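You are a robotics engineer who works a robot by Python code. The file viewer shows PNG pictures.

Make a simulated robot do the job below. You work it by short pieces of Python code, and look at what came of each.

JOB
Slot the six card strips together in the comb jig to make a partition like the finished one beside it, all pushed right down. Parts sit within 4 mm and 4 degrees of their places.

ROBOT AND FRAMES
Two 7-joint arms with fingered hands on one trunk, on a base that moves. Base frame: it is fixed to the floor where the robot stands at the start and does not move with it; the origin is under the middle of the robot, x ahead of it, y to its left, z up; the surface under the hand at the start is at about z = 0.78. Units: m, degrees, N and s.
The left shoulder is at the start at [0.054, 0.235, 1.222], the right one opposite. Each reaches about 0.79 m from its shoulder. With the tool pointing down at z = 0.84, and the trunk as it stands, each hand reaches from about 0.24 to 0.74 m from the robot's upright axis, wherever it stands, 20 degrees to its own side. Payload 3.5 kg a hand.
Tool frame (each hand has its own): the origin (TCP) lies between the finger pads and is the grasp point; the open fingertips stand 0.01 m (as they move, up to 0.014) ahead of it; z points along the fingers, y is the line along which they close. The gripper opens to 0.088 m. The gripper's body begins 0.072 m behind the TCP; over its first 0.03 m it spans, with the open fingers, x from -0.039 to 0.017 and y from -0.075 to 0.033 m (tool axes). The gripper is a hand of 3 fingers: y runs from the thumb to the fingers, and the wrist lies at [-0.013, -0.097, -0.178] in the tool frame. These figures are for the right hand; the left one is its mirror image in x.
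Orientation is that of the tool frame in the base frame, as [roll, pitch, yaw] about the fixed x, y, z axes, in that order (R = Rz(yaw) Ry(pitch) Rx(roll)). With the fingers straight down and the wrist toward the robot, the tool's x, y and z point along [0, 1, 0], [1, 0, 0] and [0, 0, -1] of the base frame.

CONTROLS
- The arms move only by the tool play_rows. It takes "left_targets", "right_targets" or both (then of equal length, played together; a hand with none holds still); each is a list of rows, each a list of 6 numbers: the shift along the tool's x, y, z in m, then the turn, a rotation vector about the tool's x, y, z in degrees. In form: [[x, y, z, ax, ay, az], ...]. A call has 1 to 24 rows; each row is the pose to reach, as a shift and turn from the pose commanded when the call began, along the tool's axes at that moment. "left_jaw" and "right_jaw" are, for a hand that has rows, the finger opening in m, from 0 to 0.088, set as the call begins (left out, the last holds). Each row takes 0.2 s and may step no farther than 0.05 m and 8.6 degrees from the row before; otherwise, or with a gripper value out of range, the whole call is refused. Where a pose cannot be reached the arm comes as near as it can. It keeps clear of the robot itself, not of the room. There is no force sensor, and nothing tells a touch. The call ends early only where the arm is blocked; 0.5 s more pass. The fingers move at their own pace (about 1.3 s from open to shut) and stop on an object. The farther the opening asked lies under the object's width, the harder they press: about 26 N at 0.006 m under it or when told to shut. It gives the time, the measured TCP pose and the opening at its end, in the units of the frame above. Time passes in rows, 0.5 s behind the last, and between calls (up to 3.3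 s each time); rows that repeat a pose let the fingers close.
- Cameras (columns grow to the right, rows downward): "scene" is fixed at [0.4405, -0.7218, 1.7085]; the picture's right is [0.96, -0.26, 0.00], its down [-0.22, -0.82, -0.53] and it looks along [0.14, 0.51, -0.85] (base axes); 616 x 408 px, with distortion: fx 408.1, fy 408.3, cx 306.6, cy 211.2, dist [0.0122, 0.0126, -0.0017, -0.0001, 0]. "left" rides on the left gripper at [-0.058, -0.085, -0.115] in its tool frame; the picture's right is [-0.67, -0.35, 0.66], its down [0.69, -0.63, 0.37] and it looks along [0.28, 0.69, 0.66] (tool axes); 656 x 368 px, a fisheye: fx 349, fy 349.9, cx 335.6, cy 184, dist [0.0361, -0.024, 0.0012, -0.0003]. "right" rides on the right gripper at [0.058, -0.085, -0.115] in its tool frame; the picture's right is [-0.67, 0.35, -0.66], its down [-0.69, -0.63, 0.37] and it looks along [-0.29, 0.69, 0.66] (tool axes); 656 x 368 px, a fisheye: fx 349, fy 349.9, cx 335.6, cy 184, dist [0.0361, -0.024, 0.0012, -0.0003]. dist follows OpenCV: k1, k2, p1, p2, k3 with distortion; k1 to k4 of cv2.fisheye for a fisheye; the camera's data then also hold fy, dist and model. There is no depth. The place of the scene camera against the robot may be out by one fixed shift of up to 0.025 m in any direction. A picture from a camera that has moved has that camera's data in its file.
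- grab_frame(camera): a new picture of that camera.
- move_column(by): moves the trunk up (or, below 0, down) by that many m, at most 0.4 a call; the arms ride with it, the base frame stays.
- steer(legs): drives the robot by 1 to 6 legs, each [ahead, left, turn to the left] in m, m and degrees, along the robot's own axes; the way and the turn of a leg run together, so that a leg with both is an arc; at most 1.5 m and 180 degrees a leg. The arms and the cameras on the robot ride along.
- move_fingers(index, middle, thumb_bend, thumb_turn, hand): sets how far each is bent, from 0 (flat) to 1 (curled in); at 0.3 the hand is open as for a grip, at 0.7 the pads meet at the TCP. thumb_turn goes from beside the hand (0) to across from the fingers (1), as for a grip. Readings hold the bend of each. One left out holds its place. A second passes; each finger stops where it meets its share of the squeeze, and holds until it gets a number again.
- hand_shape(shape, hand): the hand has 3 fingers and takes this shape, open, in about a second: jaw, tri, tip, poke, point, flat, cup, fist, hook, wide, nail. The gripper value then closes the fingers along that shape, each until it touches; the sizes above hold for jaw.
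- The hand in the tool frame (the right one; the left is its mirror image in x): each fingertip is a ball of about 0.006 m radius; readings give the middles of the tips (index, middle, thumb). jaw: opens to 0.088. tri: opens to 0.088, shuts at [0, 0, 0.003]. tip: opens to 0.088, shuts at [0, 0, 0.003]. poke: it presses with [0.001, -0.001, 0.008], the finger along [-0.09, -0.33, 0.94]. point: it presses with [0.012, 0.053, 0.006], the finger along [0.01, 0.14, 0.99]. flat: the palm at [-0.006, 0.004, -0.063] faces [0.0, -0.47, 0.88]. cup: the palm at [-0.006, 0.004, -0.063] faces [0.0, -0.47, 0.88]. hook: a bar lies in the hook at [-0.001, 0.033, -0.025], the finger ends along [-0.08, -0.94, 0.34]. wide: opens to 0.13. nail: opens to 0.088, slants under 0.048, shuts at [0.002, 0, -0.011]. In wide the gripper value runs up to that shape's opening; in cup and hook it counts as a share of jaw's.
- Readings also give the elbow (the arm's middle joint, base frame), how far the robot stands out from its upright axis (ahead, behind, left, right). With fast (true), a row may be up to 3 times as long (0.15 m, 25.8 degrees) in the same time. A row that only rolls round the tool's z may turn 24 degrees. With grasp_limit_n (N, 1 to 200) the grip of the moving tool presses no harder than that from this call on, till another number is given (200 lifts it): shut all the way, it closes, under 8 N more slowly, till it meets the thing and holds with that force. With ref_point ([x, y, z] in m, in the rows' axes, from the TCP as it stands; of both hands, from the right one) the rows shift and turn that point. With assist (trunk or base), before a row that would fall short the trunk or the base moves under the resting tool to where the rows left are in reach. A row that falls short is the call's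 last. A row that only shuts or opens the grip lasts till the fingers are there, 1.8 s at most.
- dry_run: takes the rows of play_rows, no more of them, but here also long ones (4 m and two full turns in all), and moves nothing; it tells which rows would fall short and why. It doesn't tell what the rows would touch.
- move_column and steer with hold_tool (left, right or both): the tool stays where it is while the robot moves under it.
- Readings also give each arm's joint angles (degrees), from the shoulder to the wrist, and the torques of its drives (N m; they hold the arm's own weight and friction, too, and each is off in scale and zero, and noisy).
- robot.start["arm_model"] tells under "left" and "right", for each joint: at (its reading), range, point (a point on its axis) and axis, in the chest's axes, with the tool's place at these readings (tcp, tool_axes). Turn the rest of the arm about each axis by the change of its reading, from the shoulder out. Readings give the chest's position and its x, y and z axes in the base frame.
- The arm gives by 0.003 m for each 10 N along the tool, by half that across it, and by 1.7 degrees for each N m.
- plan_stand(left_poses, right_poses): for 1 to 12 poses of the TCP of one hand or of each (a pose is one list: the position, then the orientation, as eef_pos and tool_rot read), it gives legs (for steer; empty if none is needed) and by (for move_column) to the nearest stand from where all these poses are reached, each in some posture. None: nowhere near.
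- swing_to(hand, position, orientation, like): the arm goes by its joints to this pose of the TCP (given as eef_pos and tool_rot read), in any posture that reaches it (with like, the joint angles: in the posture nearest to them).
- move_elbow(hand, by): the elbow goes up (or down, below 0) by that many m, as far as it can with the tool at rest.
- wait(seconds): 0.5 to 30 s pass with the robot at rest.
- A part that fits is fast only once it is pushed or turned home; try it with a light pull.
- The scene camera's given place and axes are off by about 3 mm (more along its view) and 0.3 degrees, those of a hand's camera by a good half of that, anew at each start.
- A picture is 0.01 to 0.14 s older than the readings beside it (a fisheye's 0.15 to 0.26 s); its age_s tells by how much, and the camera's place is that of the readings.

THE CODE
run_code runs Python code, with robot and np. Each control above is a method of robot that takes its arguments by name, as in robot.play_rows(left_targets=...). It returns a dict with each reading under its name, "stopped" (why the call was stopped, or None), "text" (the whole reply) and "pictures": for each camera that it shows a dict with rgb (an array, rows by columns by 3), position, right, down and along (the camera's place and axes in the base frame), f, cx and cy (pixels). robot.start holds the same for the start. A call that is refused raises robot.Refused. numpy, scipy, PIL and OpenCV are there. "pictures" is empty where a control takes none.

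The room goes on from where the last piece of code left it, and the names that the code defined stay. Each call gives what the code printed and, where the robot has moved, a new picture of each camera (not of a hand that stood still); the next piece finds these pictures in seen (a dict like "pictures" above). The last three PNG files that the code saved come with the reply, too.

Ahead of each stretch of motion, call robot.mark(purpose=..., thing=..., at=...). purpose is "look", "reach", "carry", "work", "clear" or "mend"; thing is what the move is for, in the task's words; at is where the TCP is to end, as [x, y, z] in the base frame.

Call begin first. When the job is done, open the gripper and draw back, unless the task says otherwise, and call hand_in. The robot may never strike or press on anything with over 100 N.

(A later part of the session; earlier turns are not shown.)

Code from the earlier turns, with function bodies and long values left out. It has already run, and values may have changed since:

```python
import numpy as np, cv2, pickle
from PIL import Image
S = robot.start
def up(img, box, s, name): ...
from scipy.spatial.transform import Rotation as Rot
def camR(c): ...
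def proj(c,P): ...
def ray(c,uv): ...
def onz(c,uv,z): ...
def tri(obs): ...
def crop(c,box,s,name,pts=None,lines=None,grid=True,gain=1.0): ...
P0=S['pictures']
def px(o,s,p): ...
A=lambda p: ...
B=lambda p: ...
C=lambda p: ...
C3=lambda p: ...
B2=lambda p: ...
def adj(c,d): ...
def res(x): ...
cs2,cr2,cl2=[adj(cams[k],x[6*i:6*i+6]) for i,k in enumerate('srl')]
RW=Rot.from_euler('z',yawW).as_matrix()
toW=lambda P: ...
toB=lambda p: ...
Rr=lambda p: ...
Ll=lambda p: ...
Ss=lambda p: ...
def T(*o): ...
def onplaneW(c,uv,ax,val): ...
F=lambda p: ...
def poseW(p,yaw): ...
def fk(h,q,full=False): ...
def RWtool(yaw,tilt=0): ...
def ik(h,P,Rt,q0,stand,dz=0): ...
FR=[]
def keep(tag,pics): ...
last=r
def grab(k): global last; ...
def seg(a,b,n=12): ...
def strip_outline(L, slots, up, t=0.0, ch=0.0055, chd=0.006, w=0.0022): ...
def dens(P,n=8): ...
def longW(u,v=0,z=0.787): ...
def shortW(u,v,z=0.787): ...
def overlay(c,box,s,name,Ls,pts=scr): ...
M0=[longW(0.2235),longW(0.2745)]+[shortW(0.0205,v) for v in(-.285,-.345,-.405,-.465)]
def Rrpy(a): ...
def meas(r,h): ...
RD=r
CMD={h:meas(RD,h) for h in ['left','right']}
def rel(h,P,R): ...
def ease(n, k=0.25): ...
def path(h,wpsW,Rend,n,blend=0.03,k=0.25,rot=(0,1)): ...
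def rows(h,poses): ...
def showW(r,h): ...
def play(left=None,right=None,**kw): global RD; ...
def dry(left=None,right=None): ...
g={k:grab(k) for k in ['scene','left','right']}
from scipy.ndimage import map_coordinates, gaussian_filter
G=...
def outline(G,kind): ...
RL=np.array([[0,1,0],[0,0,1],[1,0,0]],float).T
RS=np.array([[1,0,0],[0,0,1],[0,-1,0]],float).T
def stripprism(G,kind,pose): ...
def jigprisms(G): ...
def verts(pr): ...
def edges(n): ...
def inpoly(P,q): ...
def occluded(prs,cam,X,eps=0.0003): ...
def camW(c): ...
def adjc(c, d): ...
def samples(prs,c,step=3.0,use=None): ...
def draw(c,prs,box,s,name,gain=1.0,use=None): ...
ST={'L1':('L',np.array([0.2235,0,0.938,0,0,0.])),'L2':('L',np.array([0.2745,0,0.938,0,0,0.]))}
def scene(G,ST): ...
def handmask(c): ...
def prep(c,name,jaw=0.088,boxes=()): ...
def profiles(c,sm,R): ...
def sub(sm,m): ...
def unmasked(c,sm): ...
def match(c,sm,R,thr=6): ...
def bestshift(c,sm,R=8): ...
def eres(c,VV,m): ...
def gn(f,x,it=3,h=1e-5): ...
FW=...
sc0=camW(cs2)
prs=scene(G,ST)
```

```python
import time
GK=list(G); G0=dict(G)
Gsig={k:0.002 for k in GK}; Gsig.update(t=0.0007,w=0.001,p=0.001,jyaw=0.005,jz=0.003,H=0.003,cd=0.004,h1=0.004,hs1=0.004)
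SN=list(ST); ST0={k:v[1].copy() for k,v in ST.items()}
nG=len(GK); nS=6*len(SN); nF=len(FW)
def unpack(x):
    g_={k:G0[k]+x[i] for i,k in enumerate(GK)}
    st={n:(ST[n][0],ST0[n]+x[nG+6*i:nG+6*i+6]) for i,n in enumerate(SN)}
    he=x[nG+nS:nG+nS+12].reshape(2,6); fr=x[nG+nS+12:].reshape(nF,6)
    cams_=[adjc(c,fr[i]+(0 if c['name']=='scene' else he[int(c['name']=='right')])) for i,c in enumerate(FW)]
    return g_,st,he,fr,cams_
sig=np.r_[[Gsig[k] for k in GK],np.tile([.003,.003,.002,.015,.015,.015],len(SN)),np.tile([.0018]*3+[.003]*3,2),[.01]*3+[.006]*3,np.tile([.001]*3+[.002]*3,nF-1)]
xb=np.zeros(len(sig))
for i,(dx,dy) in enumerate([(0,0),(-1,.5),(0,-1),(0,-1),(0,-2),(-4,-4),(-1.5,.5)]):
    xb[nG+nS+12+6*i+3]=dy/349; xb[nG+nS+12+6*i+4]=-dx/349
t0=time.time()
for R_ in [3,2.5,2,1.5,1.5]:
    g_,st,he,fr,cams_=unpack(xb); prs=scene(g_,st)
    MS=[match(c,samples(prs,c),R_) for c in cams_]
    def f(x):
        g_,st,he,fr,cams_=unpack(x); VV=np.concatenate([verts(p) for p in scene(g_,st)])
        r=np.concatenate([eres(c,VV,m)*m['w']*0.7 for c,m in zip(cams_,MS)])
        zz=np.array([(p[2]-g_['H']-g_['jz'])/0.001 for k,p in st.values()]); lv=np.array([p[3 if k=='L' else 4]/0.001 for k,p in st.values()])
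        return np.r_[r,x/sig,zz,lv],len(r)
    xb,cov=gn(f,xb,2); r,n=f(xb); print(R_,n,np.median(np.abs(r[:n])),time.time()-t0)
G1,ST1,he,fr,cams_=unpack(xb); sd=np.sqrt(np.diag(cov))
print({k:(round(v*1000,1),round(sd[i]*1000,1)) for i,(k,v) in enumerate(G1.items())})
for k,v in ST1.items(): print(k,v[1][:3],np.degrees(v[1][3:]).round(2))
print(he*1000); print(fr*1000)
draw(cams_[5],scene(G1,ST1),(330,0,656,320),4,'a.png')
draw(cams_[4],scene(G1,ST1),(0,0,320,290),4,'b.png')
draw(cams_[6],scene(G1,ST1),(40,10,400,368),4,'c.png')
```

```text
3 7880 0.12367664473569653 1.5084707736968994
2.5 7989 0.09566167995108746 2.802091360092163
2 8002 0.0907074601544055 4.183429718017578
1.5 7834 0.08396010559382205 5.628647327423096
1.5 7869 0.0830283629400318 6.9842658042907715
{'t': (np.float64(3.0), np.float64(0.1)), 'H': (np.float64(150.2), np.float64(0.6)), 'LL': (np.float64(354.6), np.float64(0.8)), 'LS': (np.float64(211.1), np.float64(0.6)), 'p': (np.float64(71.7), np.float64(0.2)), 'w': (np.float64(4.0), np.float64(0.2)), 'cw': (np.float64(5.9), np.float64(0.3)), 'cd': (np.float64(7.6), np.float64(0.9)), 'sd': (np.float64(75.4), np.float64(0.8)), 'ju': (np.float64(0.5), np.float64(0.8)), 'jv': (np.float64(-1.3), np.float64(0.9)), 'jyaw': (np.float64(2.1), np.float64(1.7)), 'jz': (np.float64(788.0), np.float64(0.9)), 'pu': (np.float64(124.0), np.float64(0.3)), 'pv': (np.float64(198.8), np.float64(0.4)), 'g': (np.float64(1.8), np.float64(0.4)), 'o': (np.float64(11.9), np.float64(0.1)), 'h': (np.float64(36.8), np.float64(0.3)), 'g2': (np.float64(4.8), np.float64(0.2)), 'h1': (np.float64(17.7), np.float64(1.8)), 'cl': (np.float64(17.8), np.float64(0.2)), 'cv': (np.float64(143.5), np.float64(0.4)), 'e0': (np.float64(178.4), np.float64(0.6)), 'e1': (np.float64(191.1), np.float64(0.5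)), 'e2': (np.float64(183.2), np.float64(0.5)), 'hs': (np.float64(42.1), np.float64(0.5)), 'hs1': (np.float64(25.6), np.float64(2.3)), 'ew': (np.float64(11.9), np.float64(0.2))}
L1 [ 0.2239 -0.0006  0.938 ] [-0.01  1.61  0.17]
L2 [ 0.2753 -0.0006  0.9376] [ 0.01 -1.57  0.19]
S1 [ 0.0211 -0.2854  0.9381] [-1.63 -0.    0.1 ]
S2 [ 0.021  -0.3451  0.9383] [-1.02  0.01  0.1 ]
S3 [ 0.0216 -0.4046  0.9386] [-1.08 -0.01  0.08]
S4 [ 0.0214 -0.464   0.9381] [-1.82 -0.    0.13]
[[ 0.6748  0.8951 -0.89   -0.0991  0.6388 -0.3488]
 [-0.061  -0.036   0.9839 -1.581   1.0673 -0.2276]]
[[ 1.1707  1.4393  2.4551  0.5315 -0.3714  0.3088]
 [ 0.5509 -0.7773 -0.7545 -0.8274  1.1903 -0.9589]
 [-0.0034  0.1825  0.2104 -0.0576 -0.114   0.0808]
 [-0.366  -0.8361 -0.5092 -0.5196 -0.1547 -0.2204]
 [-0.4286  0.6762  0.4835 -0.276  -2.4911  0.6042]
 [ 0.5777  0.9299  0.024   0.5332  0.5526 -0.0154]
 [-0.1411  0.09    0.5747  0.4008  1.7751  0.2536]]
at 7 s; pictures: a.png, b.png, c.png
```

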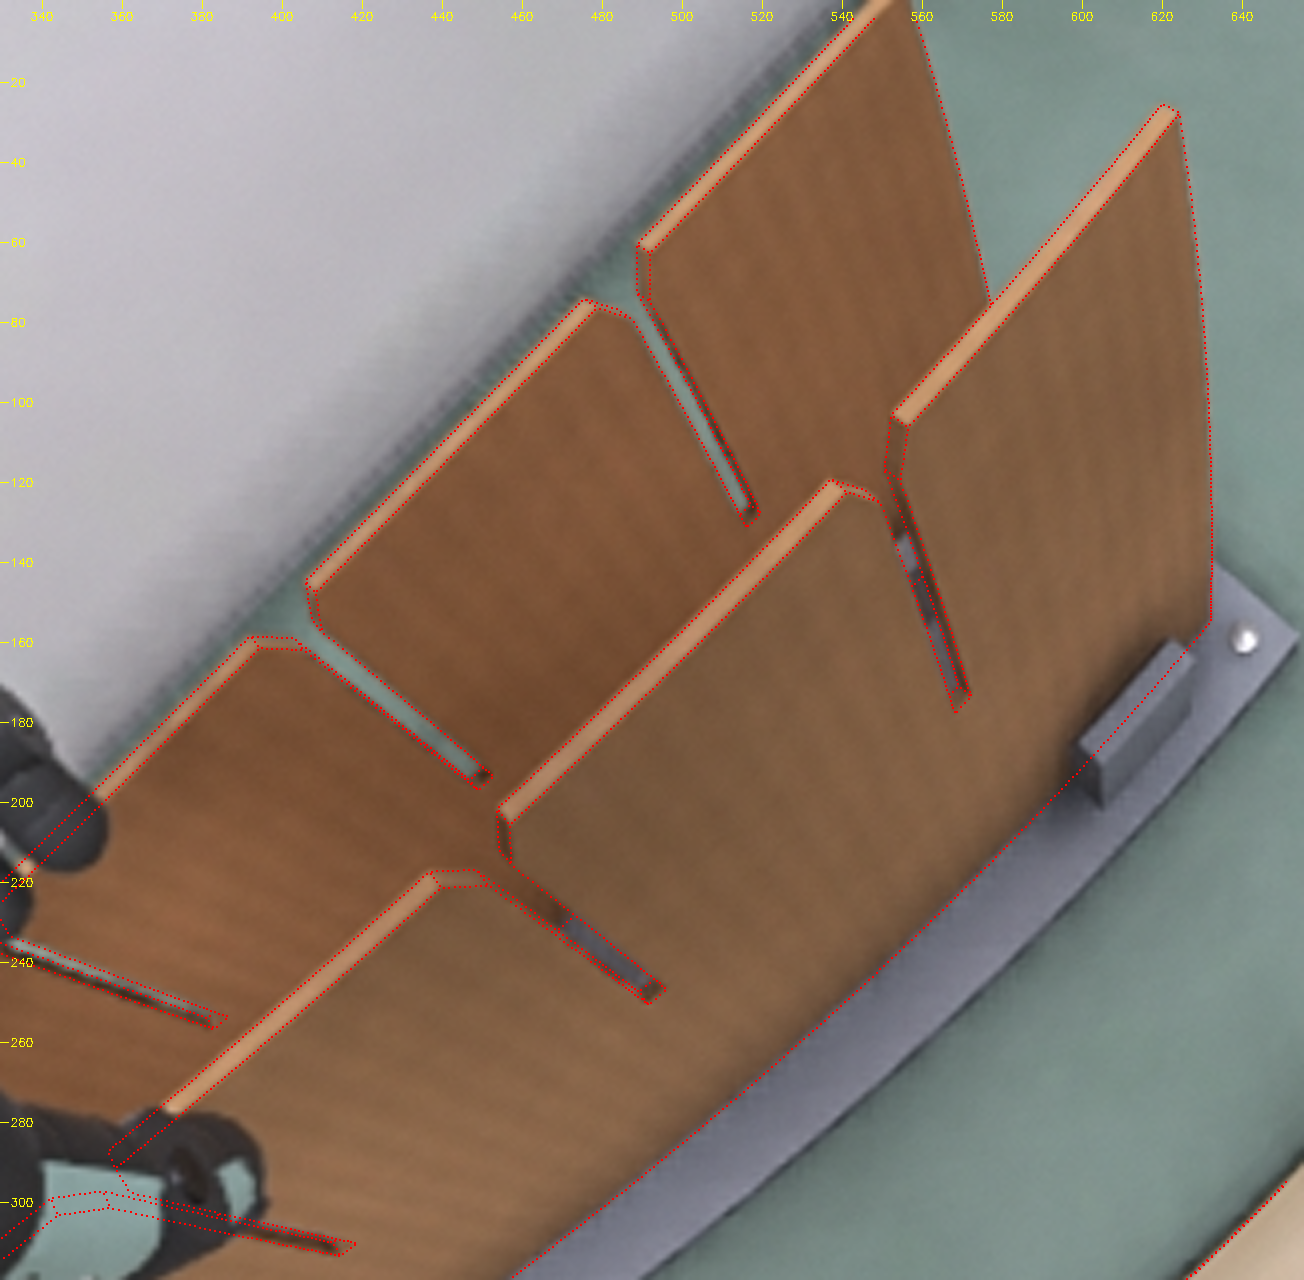

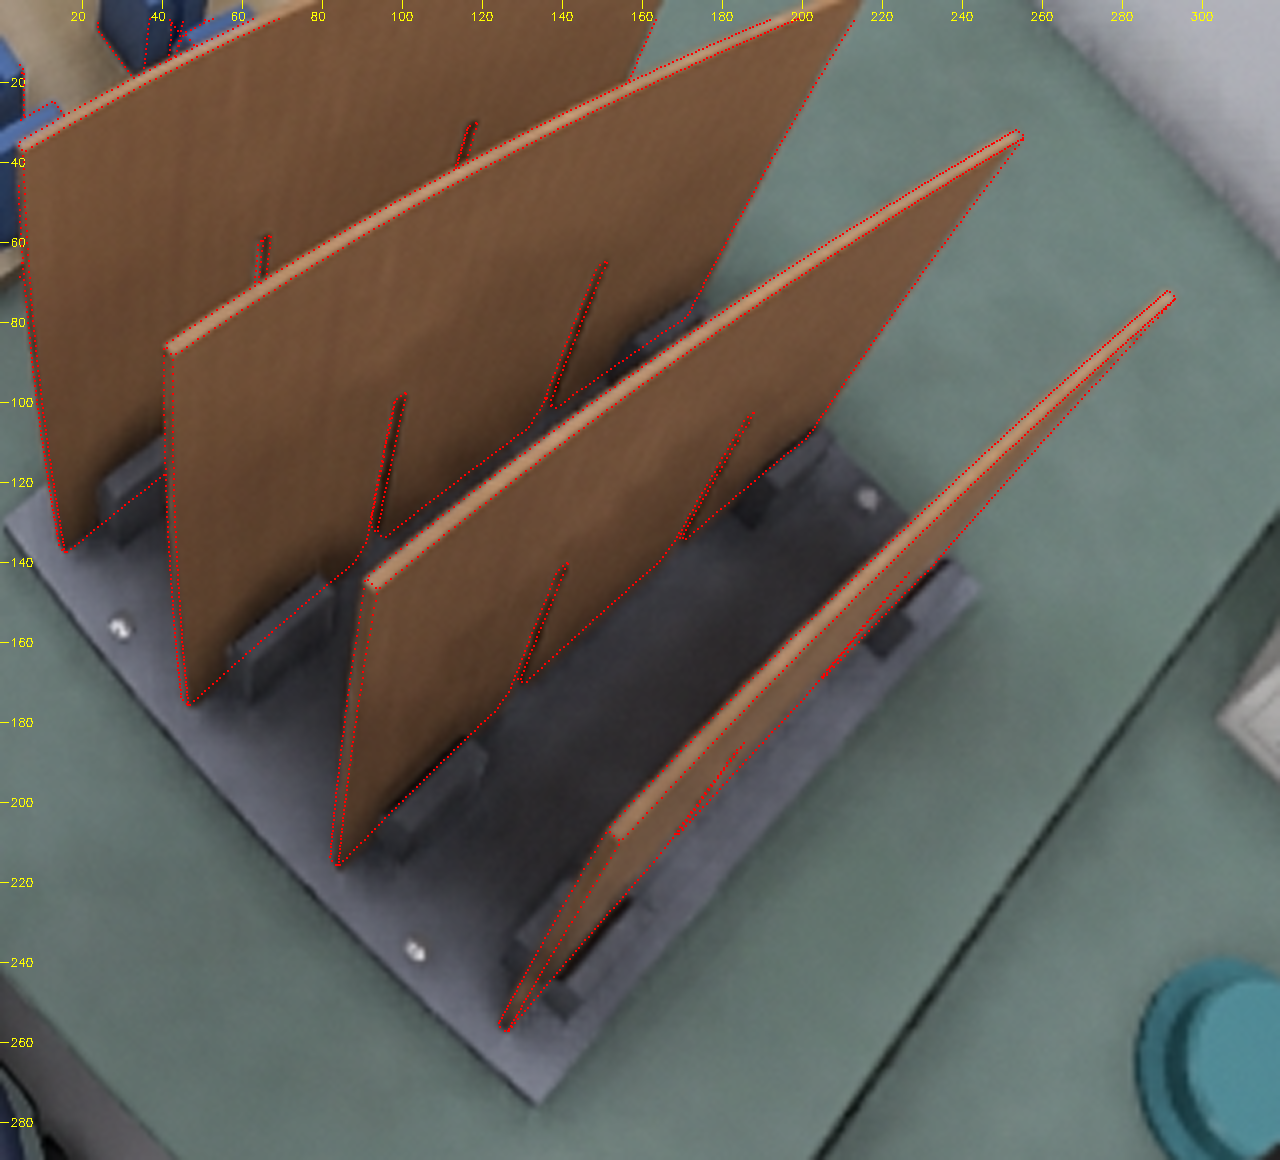

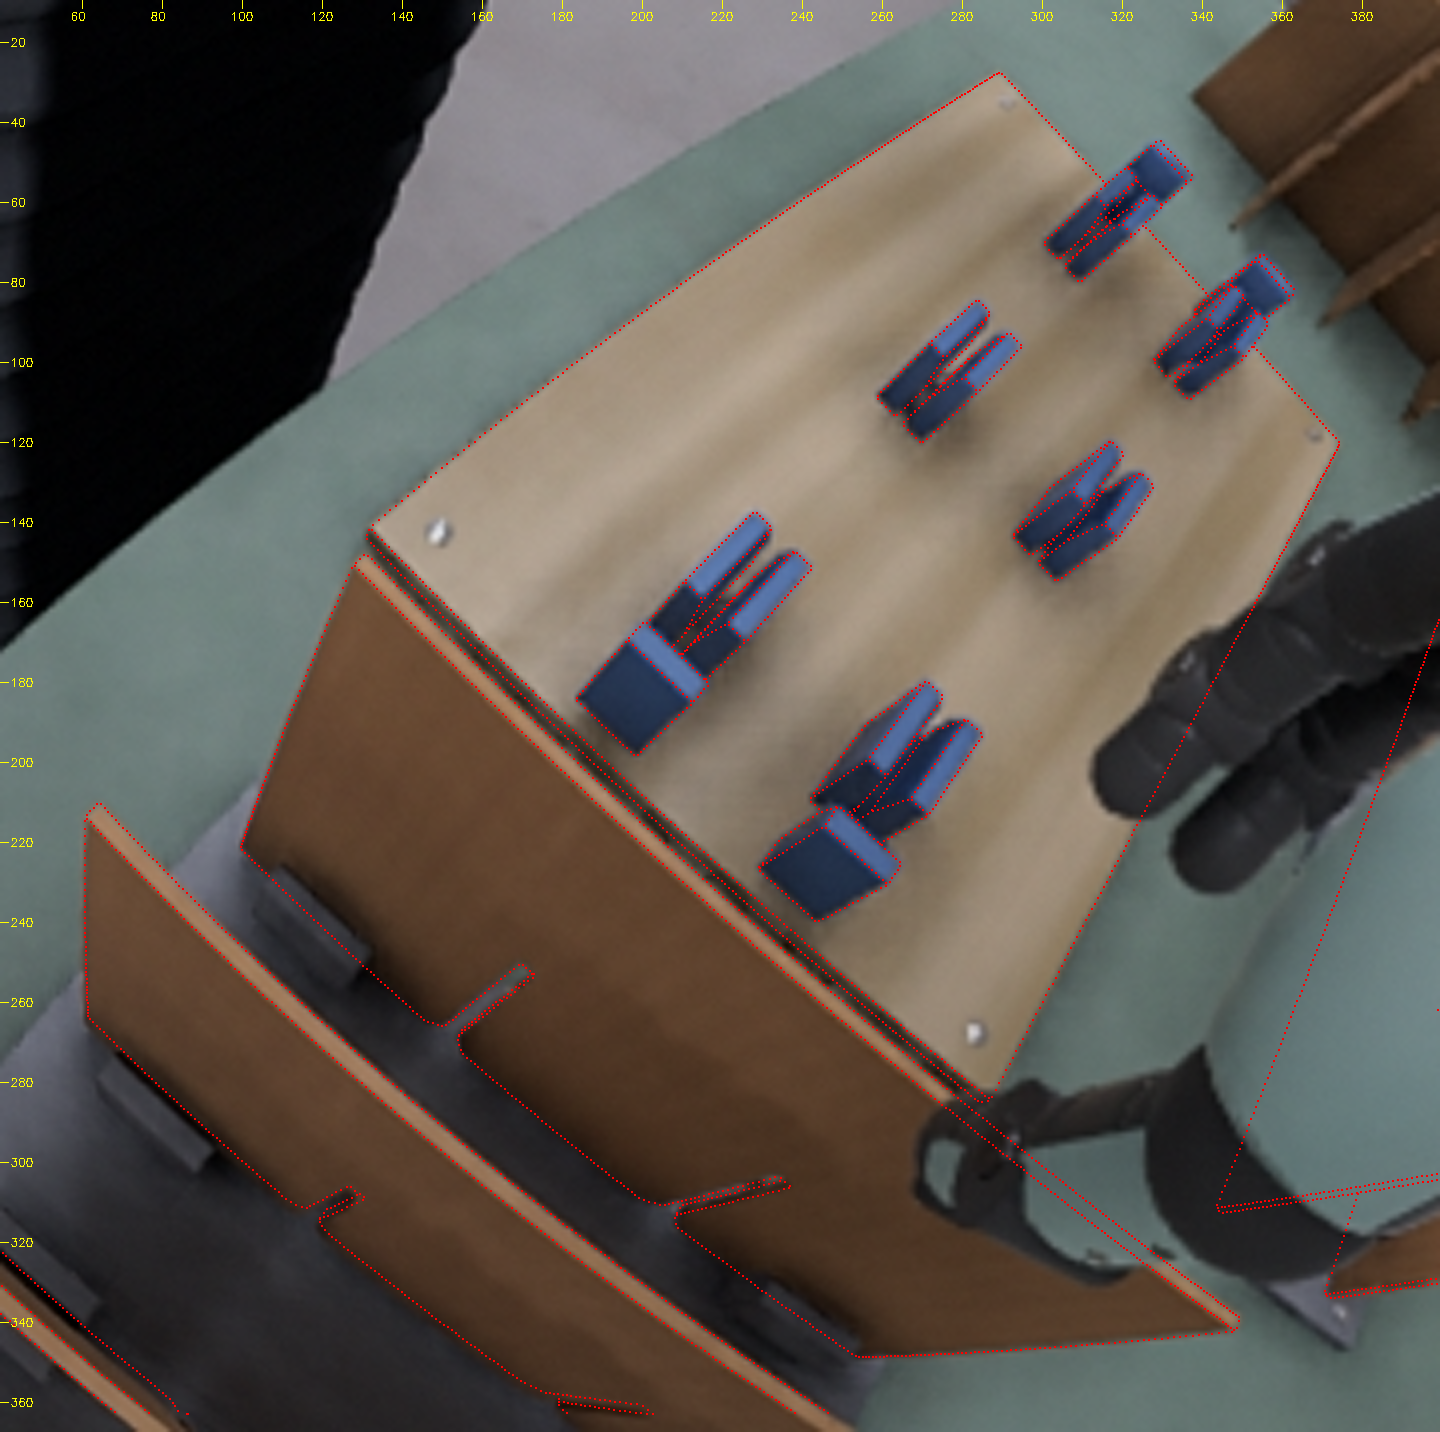

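```python
G=dict(G1); ST=dict(ST1); HE={'left':he[0].copy(),'right':he[1].copy()}; CSW=cams_[0]
def toolcam(c,h,r):
    P,R=meas(r,h); c2=dict(c); c2['position']=R.T@(c['position']-P); c2['right'],c2['down'],c2['along']=camR(c)@R; return c2
tl=toolcam(g['left'],'left',RD); print(tl['position'],camR(tl))
def onx(c,uv,x):
    d=ray(c,uv)[0]; return c['position']+d*(x-c['position'][0])/d[0]
print('index',[onx(tl,p,-0.007).round(3) for p in [(345,205),(318,178),(292,160),(250,140),(230,135)]])
print('thumb',[onx(tl,p,0.0).round(3) for p in [(383,292),(372,303),(315,300),(260,240)]])
crop(g['left'],(180,100,420,340),5,'a.png',pts=proj(tl,RD['left_fingertips']))
crop(g['scene'],(350,90,450,190),10,'b.png')
```

```text
[-0.0589 -0.0838 -0.118 ] [[-0.6705 -0.3482  0.6552]
 [ 0.684  -0.6322  0.364 ]
 [ 0.2874  0.6922  0.662 ]]
index [array([-0.007,  0.024, -0.001]), array([-0.007,  0.037, -0.014]), array([-0.007,  0.041, -0.029]), array([-0.007,  0.038, -0.054]), array([-0.007,  0.033, -0.065])]
thumb [array([ 0.   , -0.021,  0.006]), array([ 0.   , -0.028, -0.007]), array([ 0.   , -0.032, -0.04 ]), array([ 0.   , -0.012, -0.056])]
at 7 s; pictures: a.png, b.png
```

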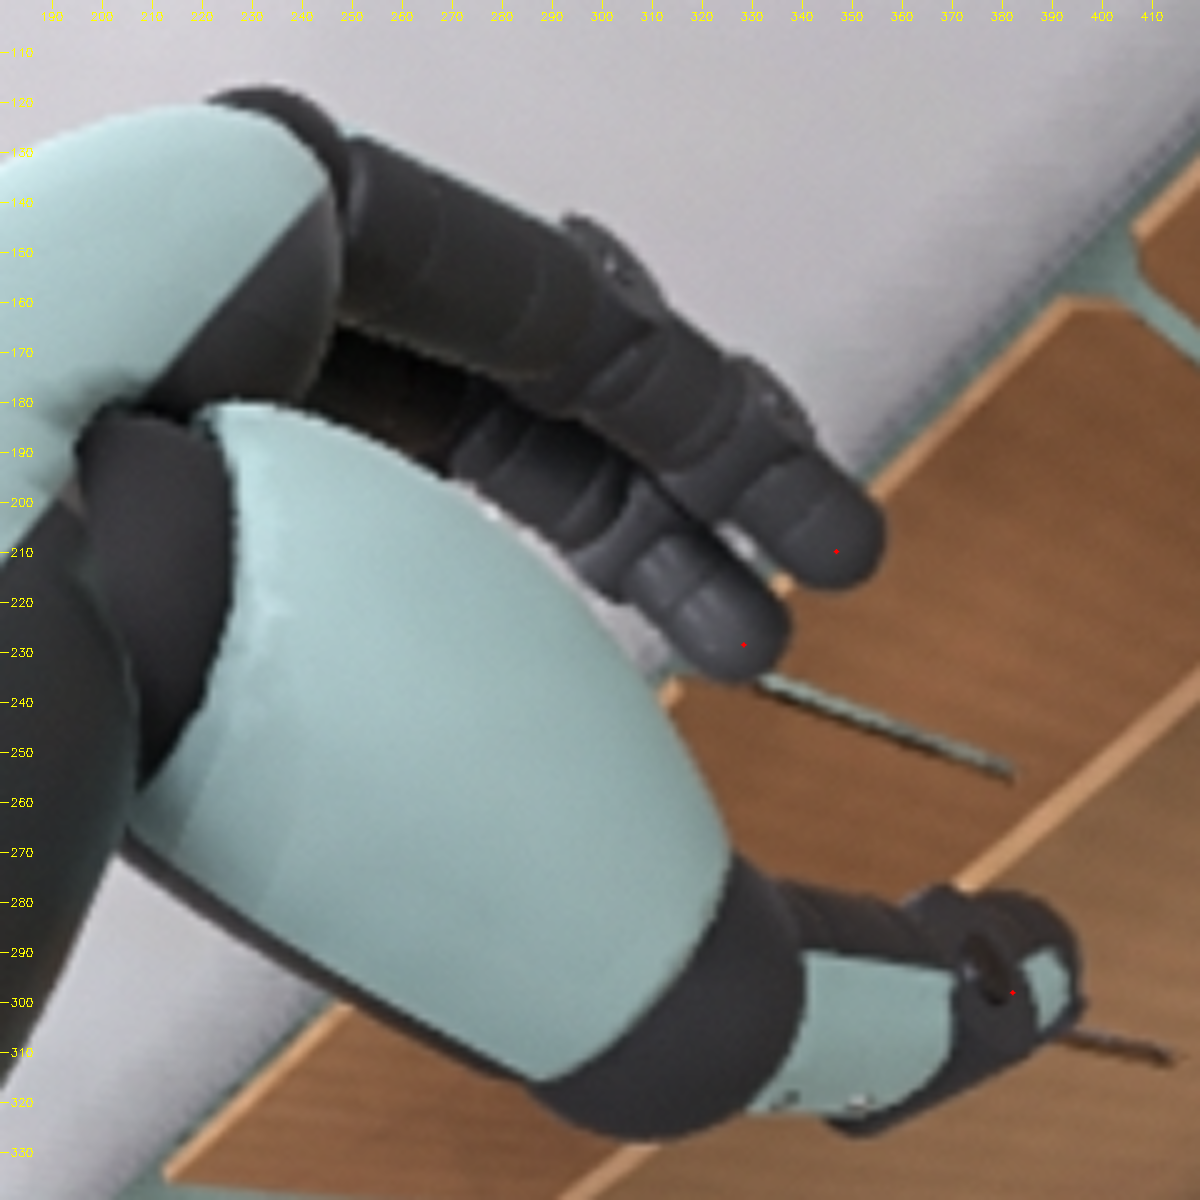

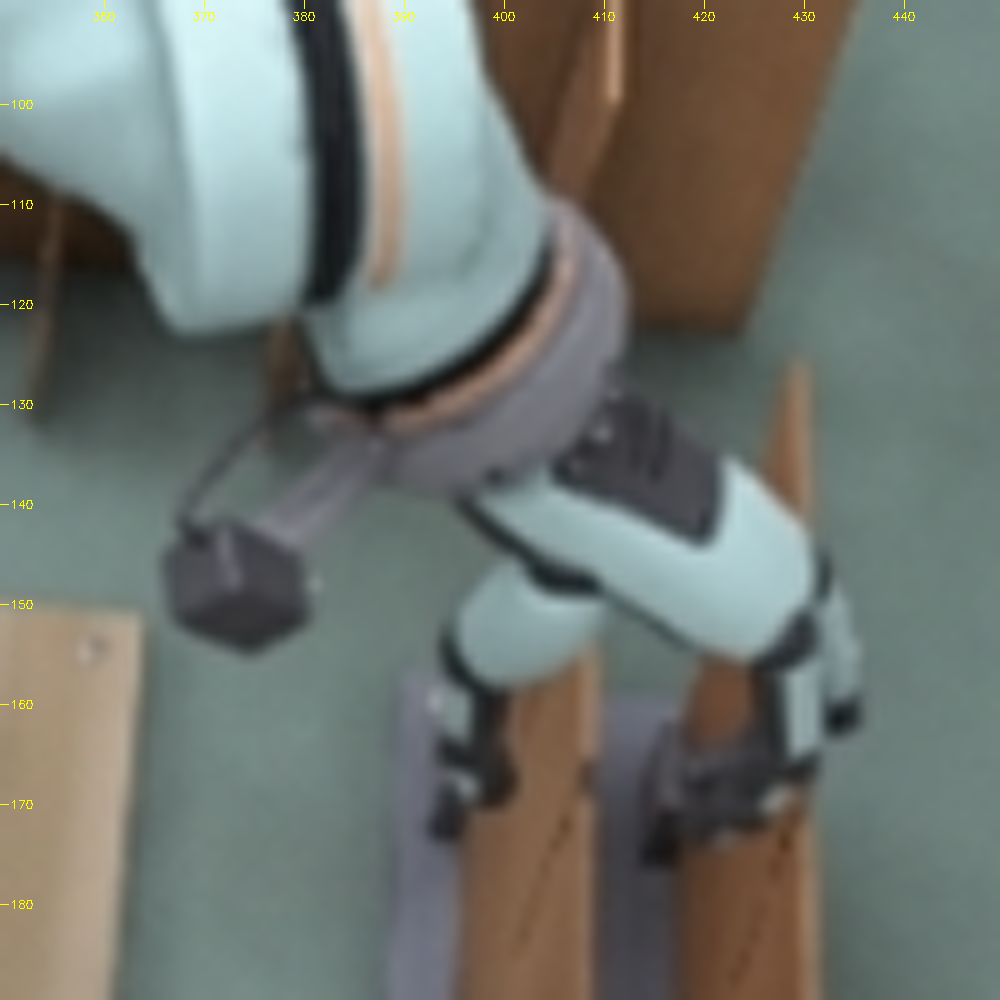

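```python
print(RD['pictures'].keys())
for h in('left','right'):
    if h in RD['pictures']:
        print(h,RD['pictures'][h]['position'],g[h]['position']); t_=toolcam(RD['pictures'][h],h,RD); print(t_['position'],camR(t_).ravel())
    t_=toolcam(P0[h],h,S); print('start',t_['position'],camR(t_).ravel())
    t_=toolcam(g[h],h,RD); print('now',t_['position'],camR(t_).ravel())
print(robot.dry_run(left_targets=[[0,0,0,0,0,0]],right_targets=[[0,0,0,0,0,0]]))
for h in('left','right'):
    P,R=CMD[h]; print([(P+R@np.array(t)).round(4) for t in RD[h+'_fingertips']])
```

```text
dict_keys([])
start [-0.0579 -0.0836 -0.1149] [-0.6707 -0.3477  0.6552  0.6849 -0.6294  0.3671  0.2848  0.6949  0.6603]
now [-0.0589 -0.0838 -0.118 ] [-0.6705 -0.3482  0.6552  0.684  -0.6322  0.364   0.2874  0.6922  0.662 ]
start [ 0.0594 -0.0844 -0.1152] [-0.6713  0.3482 -0.6543 -0.6846 -0.6295  0.3675 -0.2839  0.6947  0.6609]
now [ 0.0563 -0.0831 -0.1136] [-0.6724  0.3479 -0.6533 -0.6841 -0.629   0.3692 -0.2825  0.6952  0.661 ]
{'stopped': None, 'text': 'every row is in reach\nleft fingertips at the last pose, as now bent (base frame): [[0.851, -0.243, 0.974], [0.857, -0.23, 0.974], [0.809, -0.219, 0.975]]\nright fingertips at the last pose, as now bent (base frame): [[0.527, -0.404, 1.029], [0.539, -0.41, 1.029], [0.51, -0.455, 1.029]]', 'every row is in reach': '', 'left fingertips at the last pose, as now bent (base frame)': [[0.851, -0.243, 0.974], [0.857, -0.23, 0.974], [0.809, -0.219, 0.975]], 'right fingertips at the last pose, as now bent (base frame)': [[0.527, -0.404, 1.029], [0.539, -0.41, 1.029], [0.51, -0.455, 1.029]], 'pictures': {}}
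[array([ 0.8539, -0.2456,  0.9717]), array([ 0.8591, -0.2328,  0.9718]), array([ 0.8104, -0.2216,  0.9731])]
[array([ 0.5279, -0.4071,  1.0266]), array([ 0.5414, -0.4126,  1.0263]), array([ 0.5112, -0.4571,  1.027 ])]
at 7 s; pictures: scene
```

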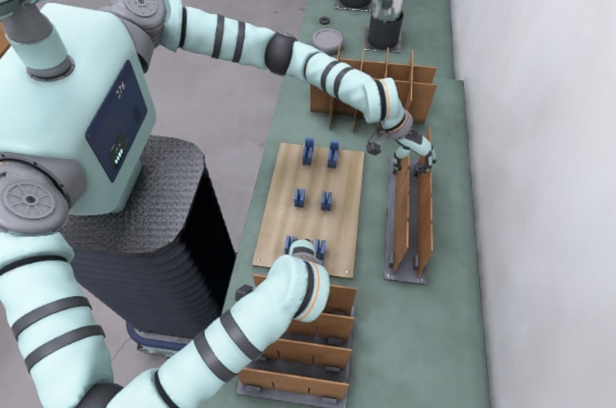

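```python
rng=np.random.default_rng(0)
def fitcmd(n=14):
    data={'left':[],'right':[]}
    for i in range(n):
        d=np.r_[rng.uniform(-.08,.08,2),rng.uniform(-.08,0.02),0,0,0].tolist()
        r=robot.dry_run(left_targets=[d],right_targets=[d])
        for h in data:
            k=[k for k in r if k.startswith(h+' fingertips')]
            if k: data[h].append((np.array(d[:3]),np.array(r[k[0]])))
    out={}
    for h in data:
        tips=np.array(RD[h+'_fingertips']); Aa=np.concatenate([d+tips for d,_ in data[h]]); Bb=np.concatenate([b for _,b in data[h]])
        R=Rot.align_vectors(Bb-Bb.mean(0),Aa-Aa.mean(0))[0].as_matrix(); P=Bb.mean(0)-R@Aa.mean(0)
        print(h,len(data[h]),'rms',np.std(Bb-(Aa@R.T+P)),toW(P),(np.degrees(Rot.from_matrix(R@CMD[h][1].T).as_rotvec())@RW).round(2)); out[h]=(P,R)
    return out
cm=fitcmd(20)
# nominal camera in tool frame
def nomcam(h):
    s=1 if h=='right' else -1
    Rm=np.array([[-0.671,0.348,-0.6547],[-0.6845,-0.6298,0.367],[-0.2847,0.6945,0.661]])
    if h=='left': Rm=np.array([[-0.671,-0.348,0.6547],[0.6845,-0.6298,0.367],[0.2847,0.6945,0.661]])
    return dict(position=np.array([s*0.058,-0.0845,-0.115]),right=Rm[0],down=Rm[1],along=Rm[2])
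def toolfromcam(c,h,he=True):
    n=adjc(nomcam(h),HE[h]) if he else nomcam(h); R=camR(c).T@camR(n); return c['position']-R@n['position'],R
def rdev(R,yaw): return np.degrees(Rot.from_matrix(R@(RW.T@RWtool(yaw)).T).as_rotvec()).round(2)
for h,i,yw in(('left',5,90),('right',6,180)):
    P,R=toolfromcam(FW[i],h,False); print(h,'from camera reading',P,rdev(R,yw))
    P,R=toolfromcam(cams_[i],h); print(h,'from fit',P,rdev(R,yw))
```

```text
left 20 rms 0.00035310786540670557 [0.2206 0.0015 0.9774] [-0.04 -0.14 -0.04]
right 20 rms 0.00035843794366707327 [ 0.0175 -0.3082  1.0326] [ 0.14 -0.01 -0.05]
left from camera reading [0.2202 0.0009 0.9791] [0.22 0.14 0.36]
left from fit [0.2195 0.0011 0.9783] [0.18 0.14 0.33]
right from camera reading [ 0.0194 -0.3071  1.0318] [ 0.05 -0.06  0.18]
right from fit [ 0.0197 -0.3066  1.0315] [ 0.14 -0.1   0.14]
at 7 s; pictures: scene
```

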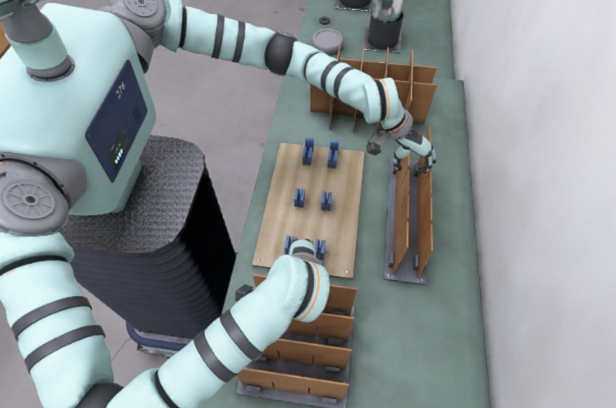

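```python
for h in cm: CMD[h]=(cm[h][0],CMD[h][1])
tg=(0.2235,-0.0003,0.9175)
robot.mark(purpose='reach',thing='first long card strip',at=list(toB(tg)))
r=play(path('left',[tg],RWtool(90),5,k=0.4),left_jaw=0.026)
r=play([CMD['left']],left_jaw=0.0)
print(r['left_fingertips'],r['left_bend'])
```

```text
t 8.6 stopped None chest z 1.2074
left W [ 0.2238 -0.0019  0.9175] rpyW [ 0.   -0.1  90.24] err mm [ 0.3 -1.6  0. ] rot err(W) [0.1  0.   0.24] w 0.0263 q [62.2, 26.1, -44.4, 66.1, 54.4, -80.4, 67.0]
right W [ 0.0181 -0.3086  1.0333] rpyW [  -0.      0.2  -179.86] err mm [ 0.6 -0.4  0.7] rot err(W) [ 0.   -0.2   0.14] w 0.0386 q [54.8, 63.5, -38.5, 104.2, 132.2, -89.6, -17.7]
t 10.5 stopped None chest z 1.2073
left W [ 0.224  -0.0019  0.9176] rpyW [ 0.   -0.2  90.24] err mm [ 0.5 -1.6  0.1] rot err(W) [0.2  0.   0.24] w 0.0 q [62.2, 26.2, -44.4, 66.1, 54.3, -80.4, 67.0]
right W [ 0.0182 -0.3085  1.0333] rpyW [  -0.      0.2  -179.86] err mm [ 0.7 -0.3  0.7] rot err(W) [ 0.   -0.2   0.14] w 0.0386 q [54.8, 63.5, -38.5, 104.2, 132.2, -89.6, -17.7]
[[-0.0056, 0.0027, 0.0031], [0.01, 0.0022, 0.0027], [-0.0006, -0.0084, 0.0023]] [0.71, 0.71, 0.68, 1.0]
at 11 s; pictures: scene, left
```

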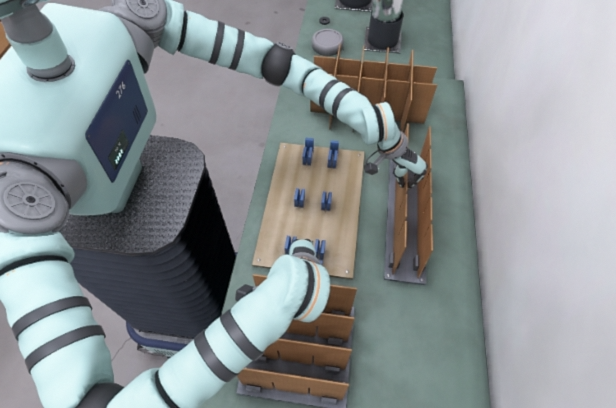

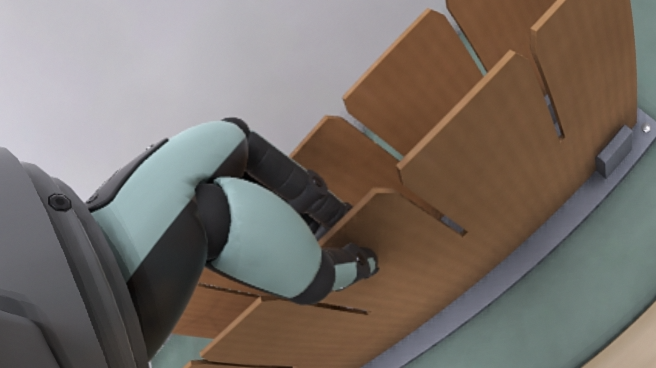

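```python
def cam_now(h,jaw,boxes=(),c=None):
    c=grab(h) if c is None else c
    p=prep(c,h,jaw,boxes)
    if h=='scene':
        p.update({k:CSW[k] for k in('position','right','down','along')}); return p
    return adjc(p,HE[h])
def fit(cs_,free,Rs=(4,3,2,1.5,1.5),ps=0.004,rs=0.03,csig=(0.0009,0.002),use=None,verbose=True,rest=()):
    global ST
    base={n:ST[n][1].copy() for n in free}; nf=len(free); nc=len(cs_)
    sg=np.r_[np.tile([ps]*3+[rs]*3,nf),np.concatenate([[1e-4]*3+[1e-4]*3 if c['name']=='scene' else [csig[0]]*3+[csig[1]]*3 for c in cs_])]
    def un(x):
        st=dict(ST)
        for i,n in enumerate(free): st[n]=(ST[n][0],base[n]+x[6*i:6*i+6])
        return st,[adjc(c,x[6*nf+6*i:6*nf+6*i+6]) for i,c in enumerate(cs_)]
    x=np.zeros(len(sg)); JP=jigprisms(G); JV=np.concatenate([verts(p) for p in JP])
    for R_ in Rs:
        st,cc=un(x); prs=JP+[stripprism(G,k,p) for k,p in st.values()]
        MS=[match(c,samples(prs,c,use=use),R_) for c in cc]
        def f(x):
            st,cc=un(x); VV=np.concatenate([JV]+[verts(stripprism(G,k,p)) for k,p in st.values()])
            r=np.concatenate([eres(c,VV,m)*m['w']*0.7 for c,m in zip(cc,MS)])
            return np.r_[r,x/sg],len(r)
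        x,cov=gn(f,x,3)
    st,cc=un(x); ST=st; sd=np.sqrt(np.diag(cov))
    if verbose:
        r,n=f(x); print('n',n,'med',np.median(np.abs(r[:n])).round(3))
        for i,n in enumerate(free): print(n,ST[n][1][:3],np.degrees(ST[n][1][3:]).round(2),'sd',(sd[6*i:6*i+3]*1000).round(1),np.degrees(sd[6*i+3:6*i+6]).round(2))
        for i,c in enumerate(cc):
            if c['name']!='scene':
                P,R=toolfromcam(c,c['name']); Pc,Rc=CMD[c['name']]
                print(c['name'],'tool',P,'vs cmd',((P-toW(Pc))*1000).round(1),np.degrees(Rot.from_matrix(R@(RW.T@Rc).T).as_rotvec()).round(2),'camadj',(x[6*nf+6*i:6*nf+6*i+6]*1000).round(1))
    return cc
def inhand(n,c,h):
    P,R=toolfromcam(c,h); p=ST[n][1]; return R.T@(p[:3]-P),R.T@Rot.from_rotvec(p[3:]).as_matrix()
def setfromhand(n,ih,P,R):
    ST[n]=(ST[n][0],np.r_[P+R@ih[0],Rot.from_matrix(R@ih[1]).as_rotvec()])
cL=cam_now('left',0.0); cS=cam_now('scene',0,boxes=[(280,40,430,190),(200,235,335,330),(100,300,290,408)])
ST['L1']=('L',np.array([0.2205,-0.0006,0.938,0,0,0.003]))
cc=fit([cL,cS],['L1'],Rs=(6,5,4,3,2,1.5,1.5))
draw(cc[0],scene(G,ST),(170,0,656,368),3,'a.png')
ihL1=inhand('L1',cc[0],'left'); print(ihL1)
```

```text
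n 1466 med 0.073
L1 [ 0.2197 -0.0007  0.9382] [-0.04  0.03  0.14] sd [0.3 0.2 0.3] [0.12 0.11 0.09]
left tool [ 0.2227 -0.0007  0.9186] vs cmd [-0.8 -0.4  1.1] [0.18 0.09 0.3 ] camadj [ 0.3  0.8 -2.  -1.8  1.5 -0.1]
(array([ 0.0001, -0.0031, -0.0196]), array([[-0.0028,  1.    ,  0.0038],
       [ 1.    ,  0.0028, -0.0011],
       [-0.0011,  0.0038, -1.    ]]))
at 11 s; pictures: a.png
```

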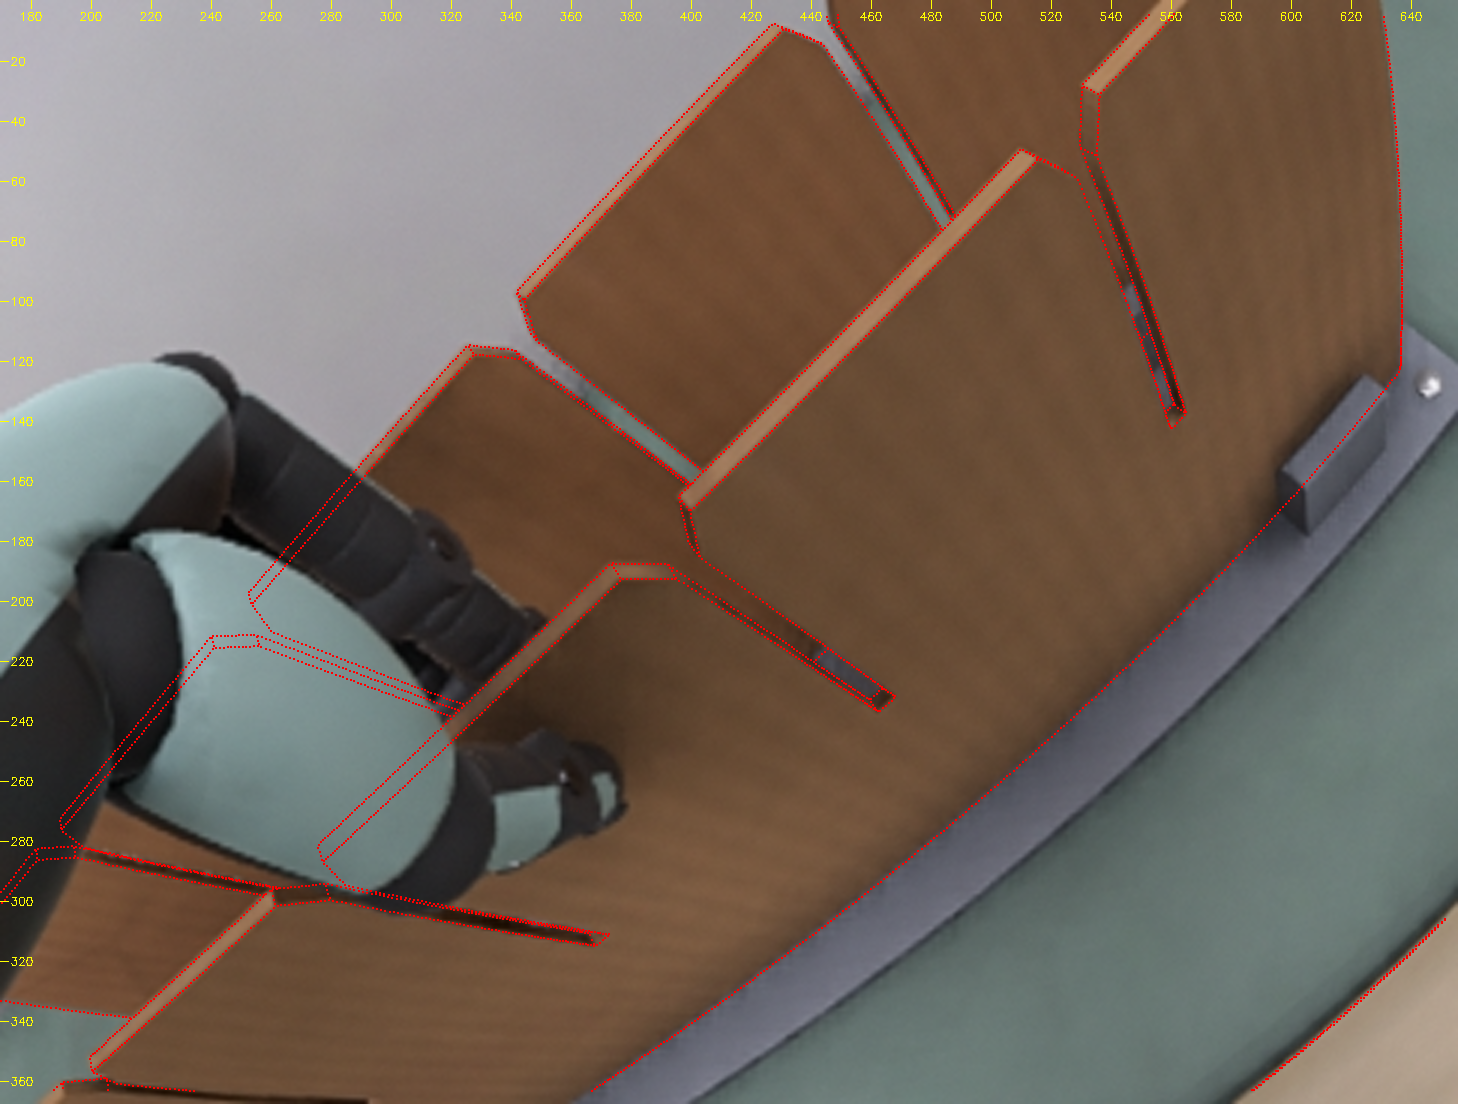

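```python
hov=(-0.0315,-0.001,0.9725)
pl=path('left',[(0.2235,-0.0003,0.995),(-0.0315,-0.001,0.995),hov],RWtool(90),18,blend=[0.04,0.03],k=0.3)
print(np.array([toW(p) for p,_ in pl]))
d=robot.dry_run(left_targets=rows('left',pl)); print(d['text'])
if 'every row is in reach' in d['text']:
    robot.mark(purpose='carry',thing='first long card strip',at=list(toB(hov)))
    r=play(pl); print(r['left_fingertips'])
```

```text
[[ 0.2235 -0.0003  0.92  ]
 [ 0.2235 -0.0003  0.9285]
 [ 0.2235 -0.0003  0.9433]
 [ 0.223  -0.0003  0.9631]
 [ 0.2144 -0.0003  0.984 ]
 [ 0.1931 -0.0004  0.9942]
 [ 0.1691 -0.0004  0.995 ]
 [ 0.1449 -0.0005  0.995 ]
 [ 0.1208 -0.0006  0.995 ]
 [ 0.0967 -0.0006  0.995 ]
 [ 0.0726 -0.0007  0.995 ]
 [ 0.0485 -0.0008  0.995 ]
 [ 0.0244 -0.0008  0.995 ]
 [ 0.0013 -0.0009  0.995 ]
 [-0.0182 -0.001   0.9924]
 [-0.0292 -0.001   0.9832]
 [-0.0313 -0.001   0.975 ]
 [-0.0315 -0.001   0.9725]]
every row is in reach
left fingertips at the last pose, as now bent (base frame): [[0.6, -0.135, 0.969], [0.606, -0.121, 0.969], [0.592, -0.126, 0.97]]
t 14.4 stopped None chest z 1.2097
left W [-0.0315 -0.0012  0.9706] rpyW [ 0.1   0.   90.34] err mm [-0.  -0.2 -1.9] rot err(W) [-0.    0.1   0.34] w 0.0 q [47.1, 44.2, -48.4, 135.2, 77.1, -130.9, 122.4]
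right W [ 0.0181 -0.3084  1.0333] rpyW [  -0.      0.2  -179.86] err mm [ 0.6 -0.1  0.7] rot err(W) [ 0.   -0.2   0.14] w 0.0386 q [54.7, 63.3, -38.6, 103.9, 132.1, -89.7, -17.9]
[[-0.0056, 0.0027, 0.0031], [0.0086, 0.0025, 0.0033], [0.0006, -0.0067, 0.0021]]
at 14 s; pictures: scene, left
```

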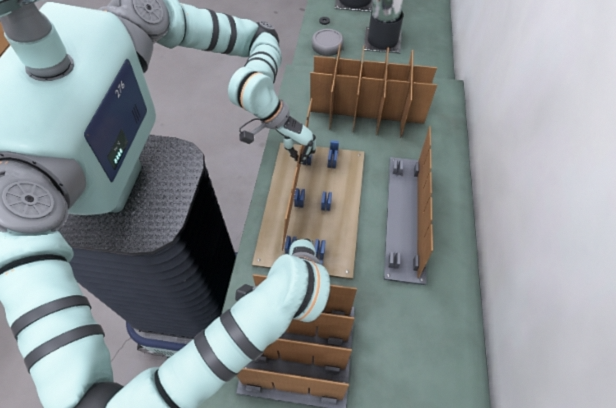

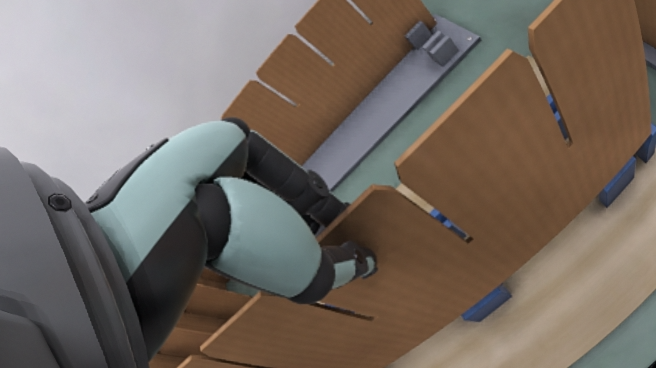

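```python
cL=cam_now('left',0.0); cR=cam_now('right',0.04); cS=cam_now('scene',0,boxes=[(220,0,320,168),(200,235,335,330),(100,300,290,408)])
P,R=toolfromcam(cL,'left'); setfromhand('L1',ihL1,P,R)
print(ST['L1'])
ST['L1'][1][4]+=np.radians(2.0)
draw(cR,scene(G,ST),(150,0,500,300),4,'a.png')
draw(cL,scene(G,ST),(170,0,656,368),3,'b.png')
```

```text
('L', array([-0.0332, -0.0011,  0.9925, -0.0026, -0.0009,  0.0027]))
at 14 s; pictures: a.png, b.png
```

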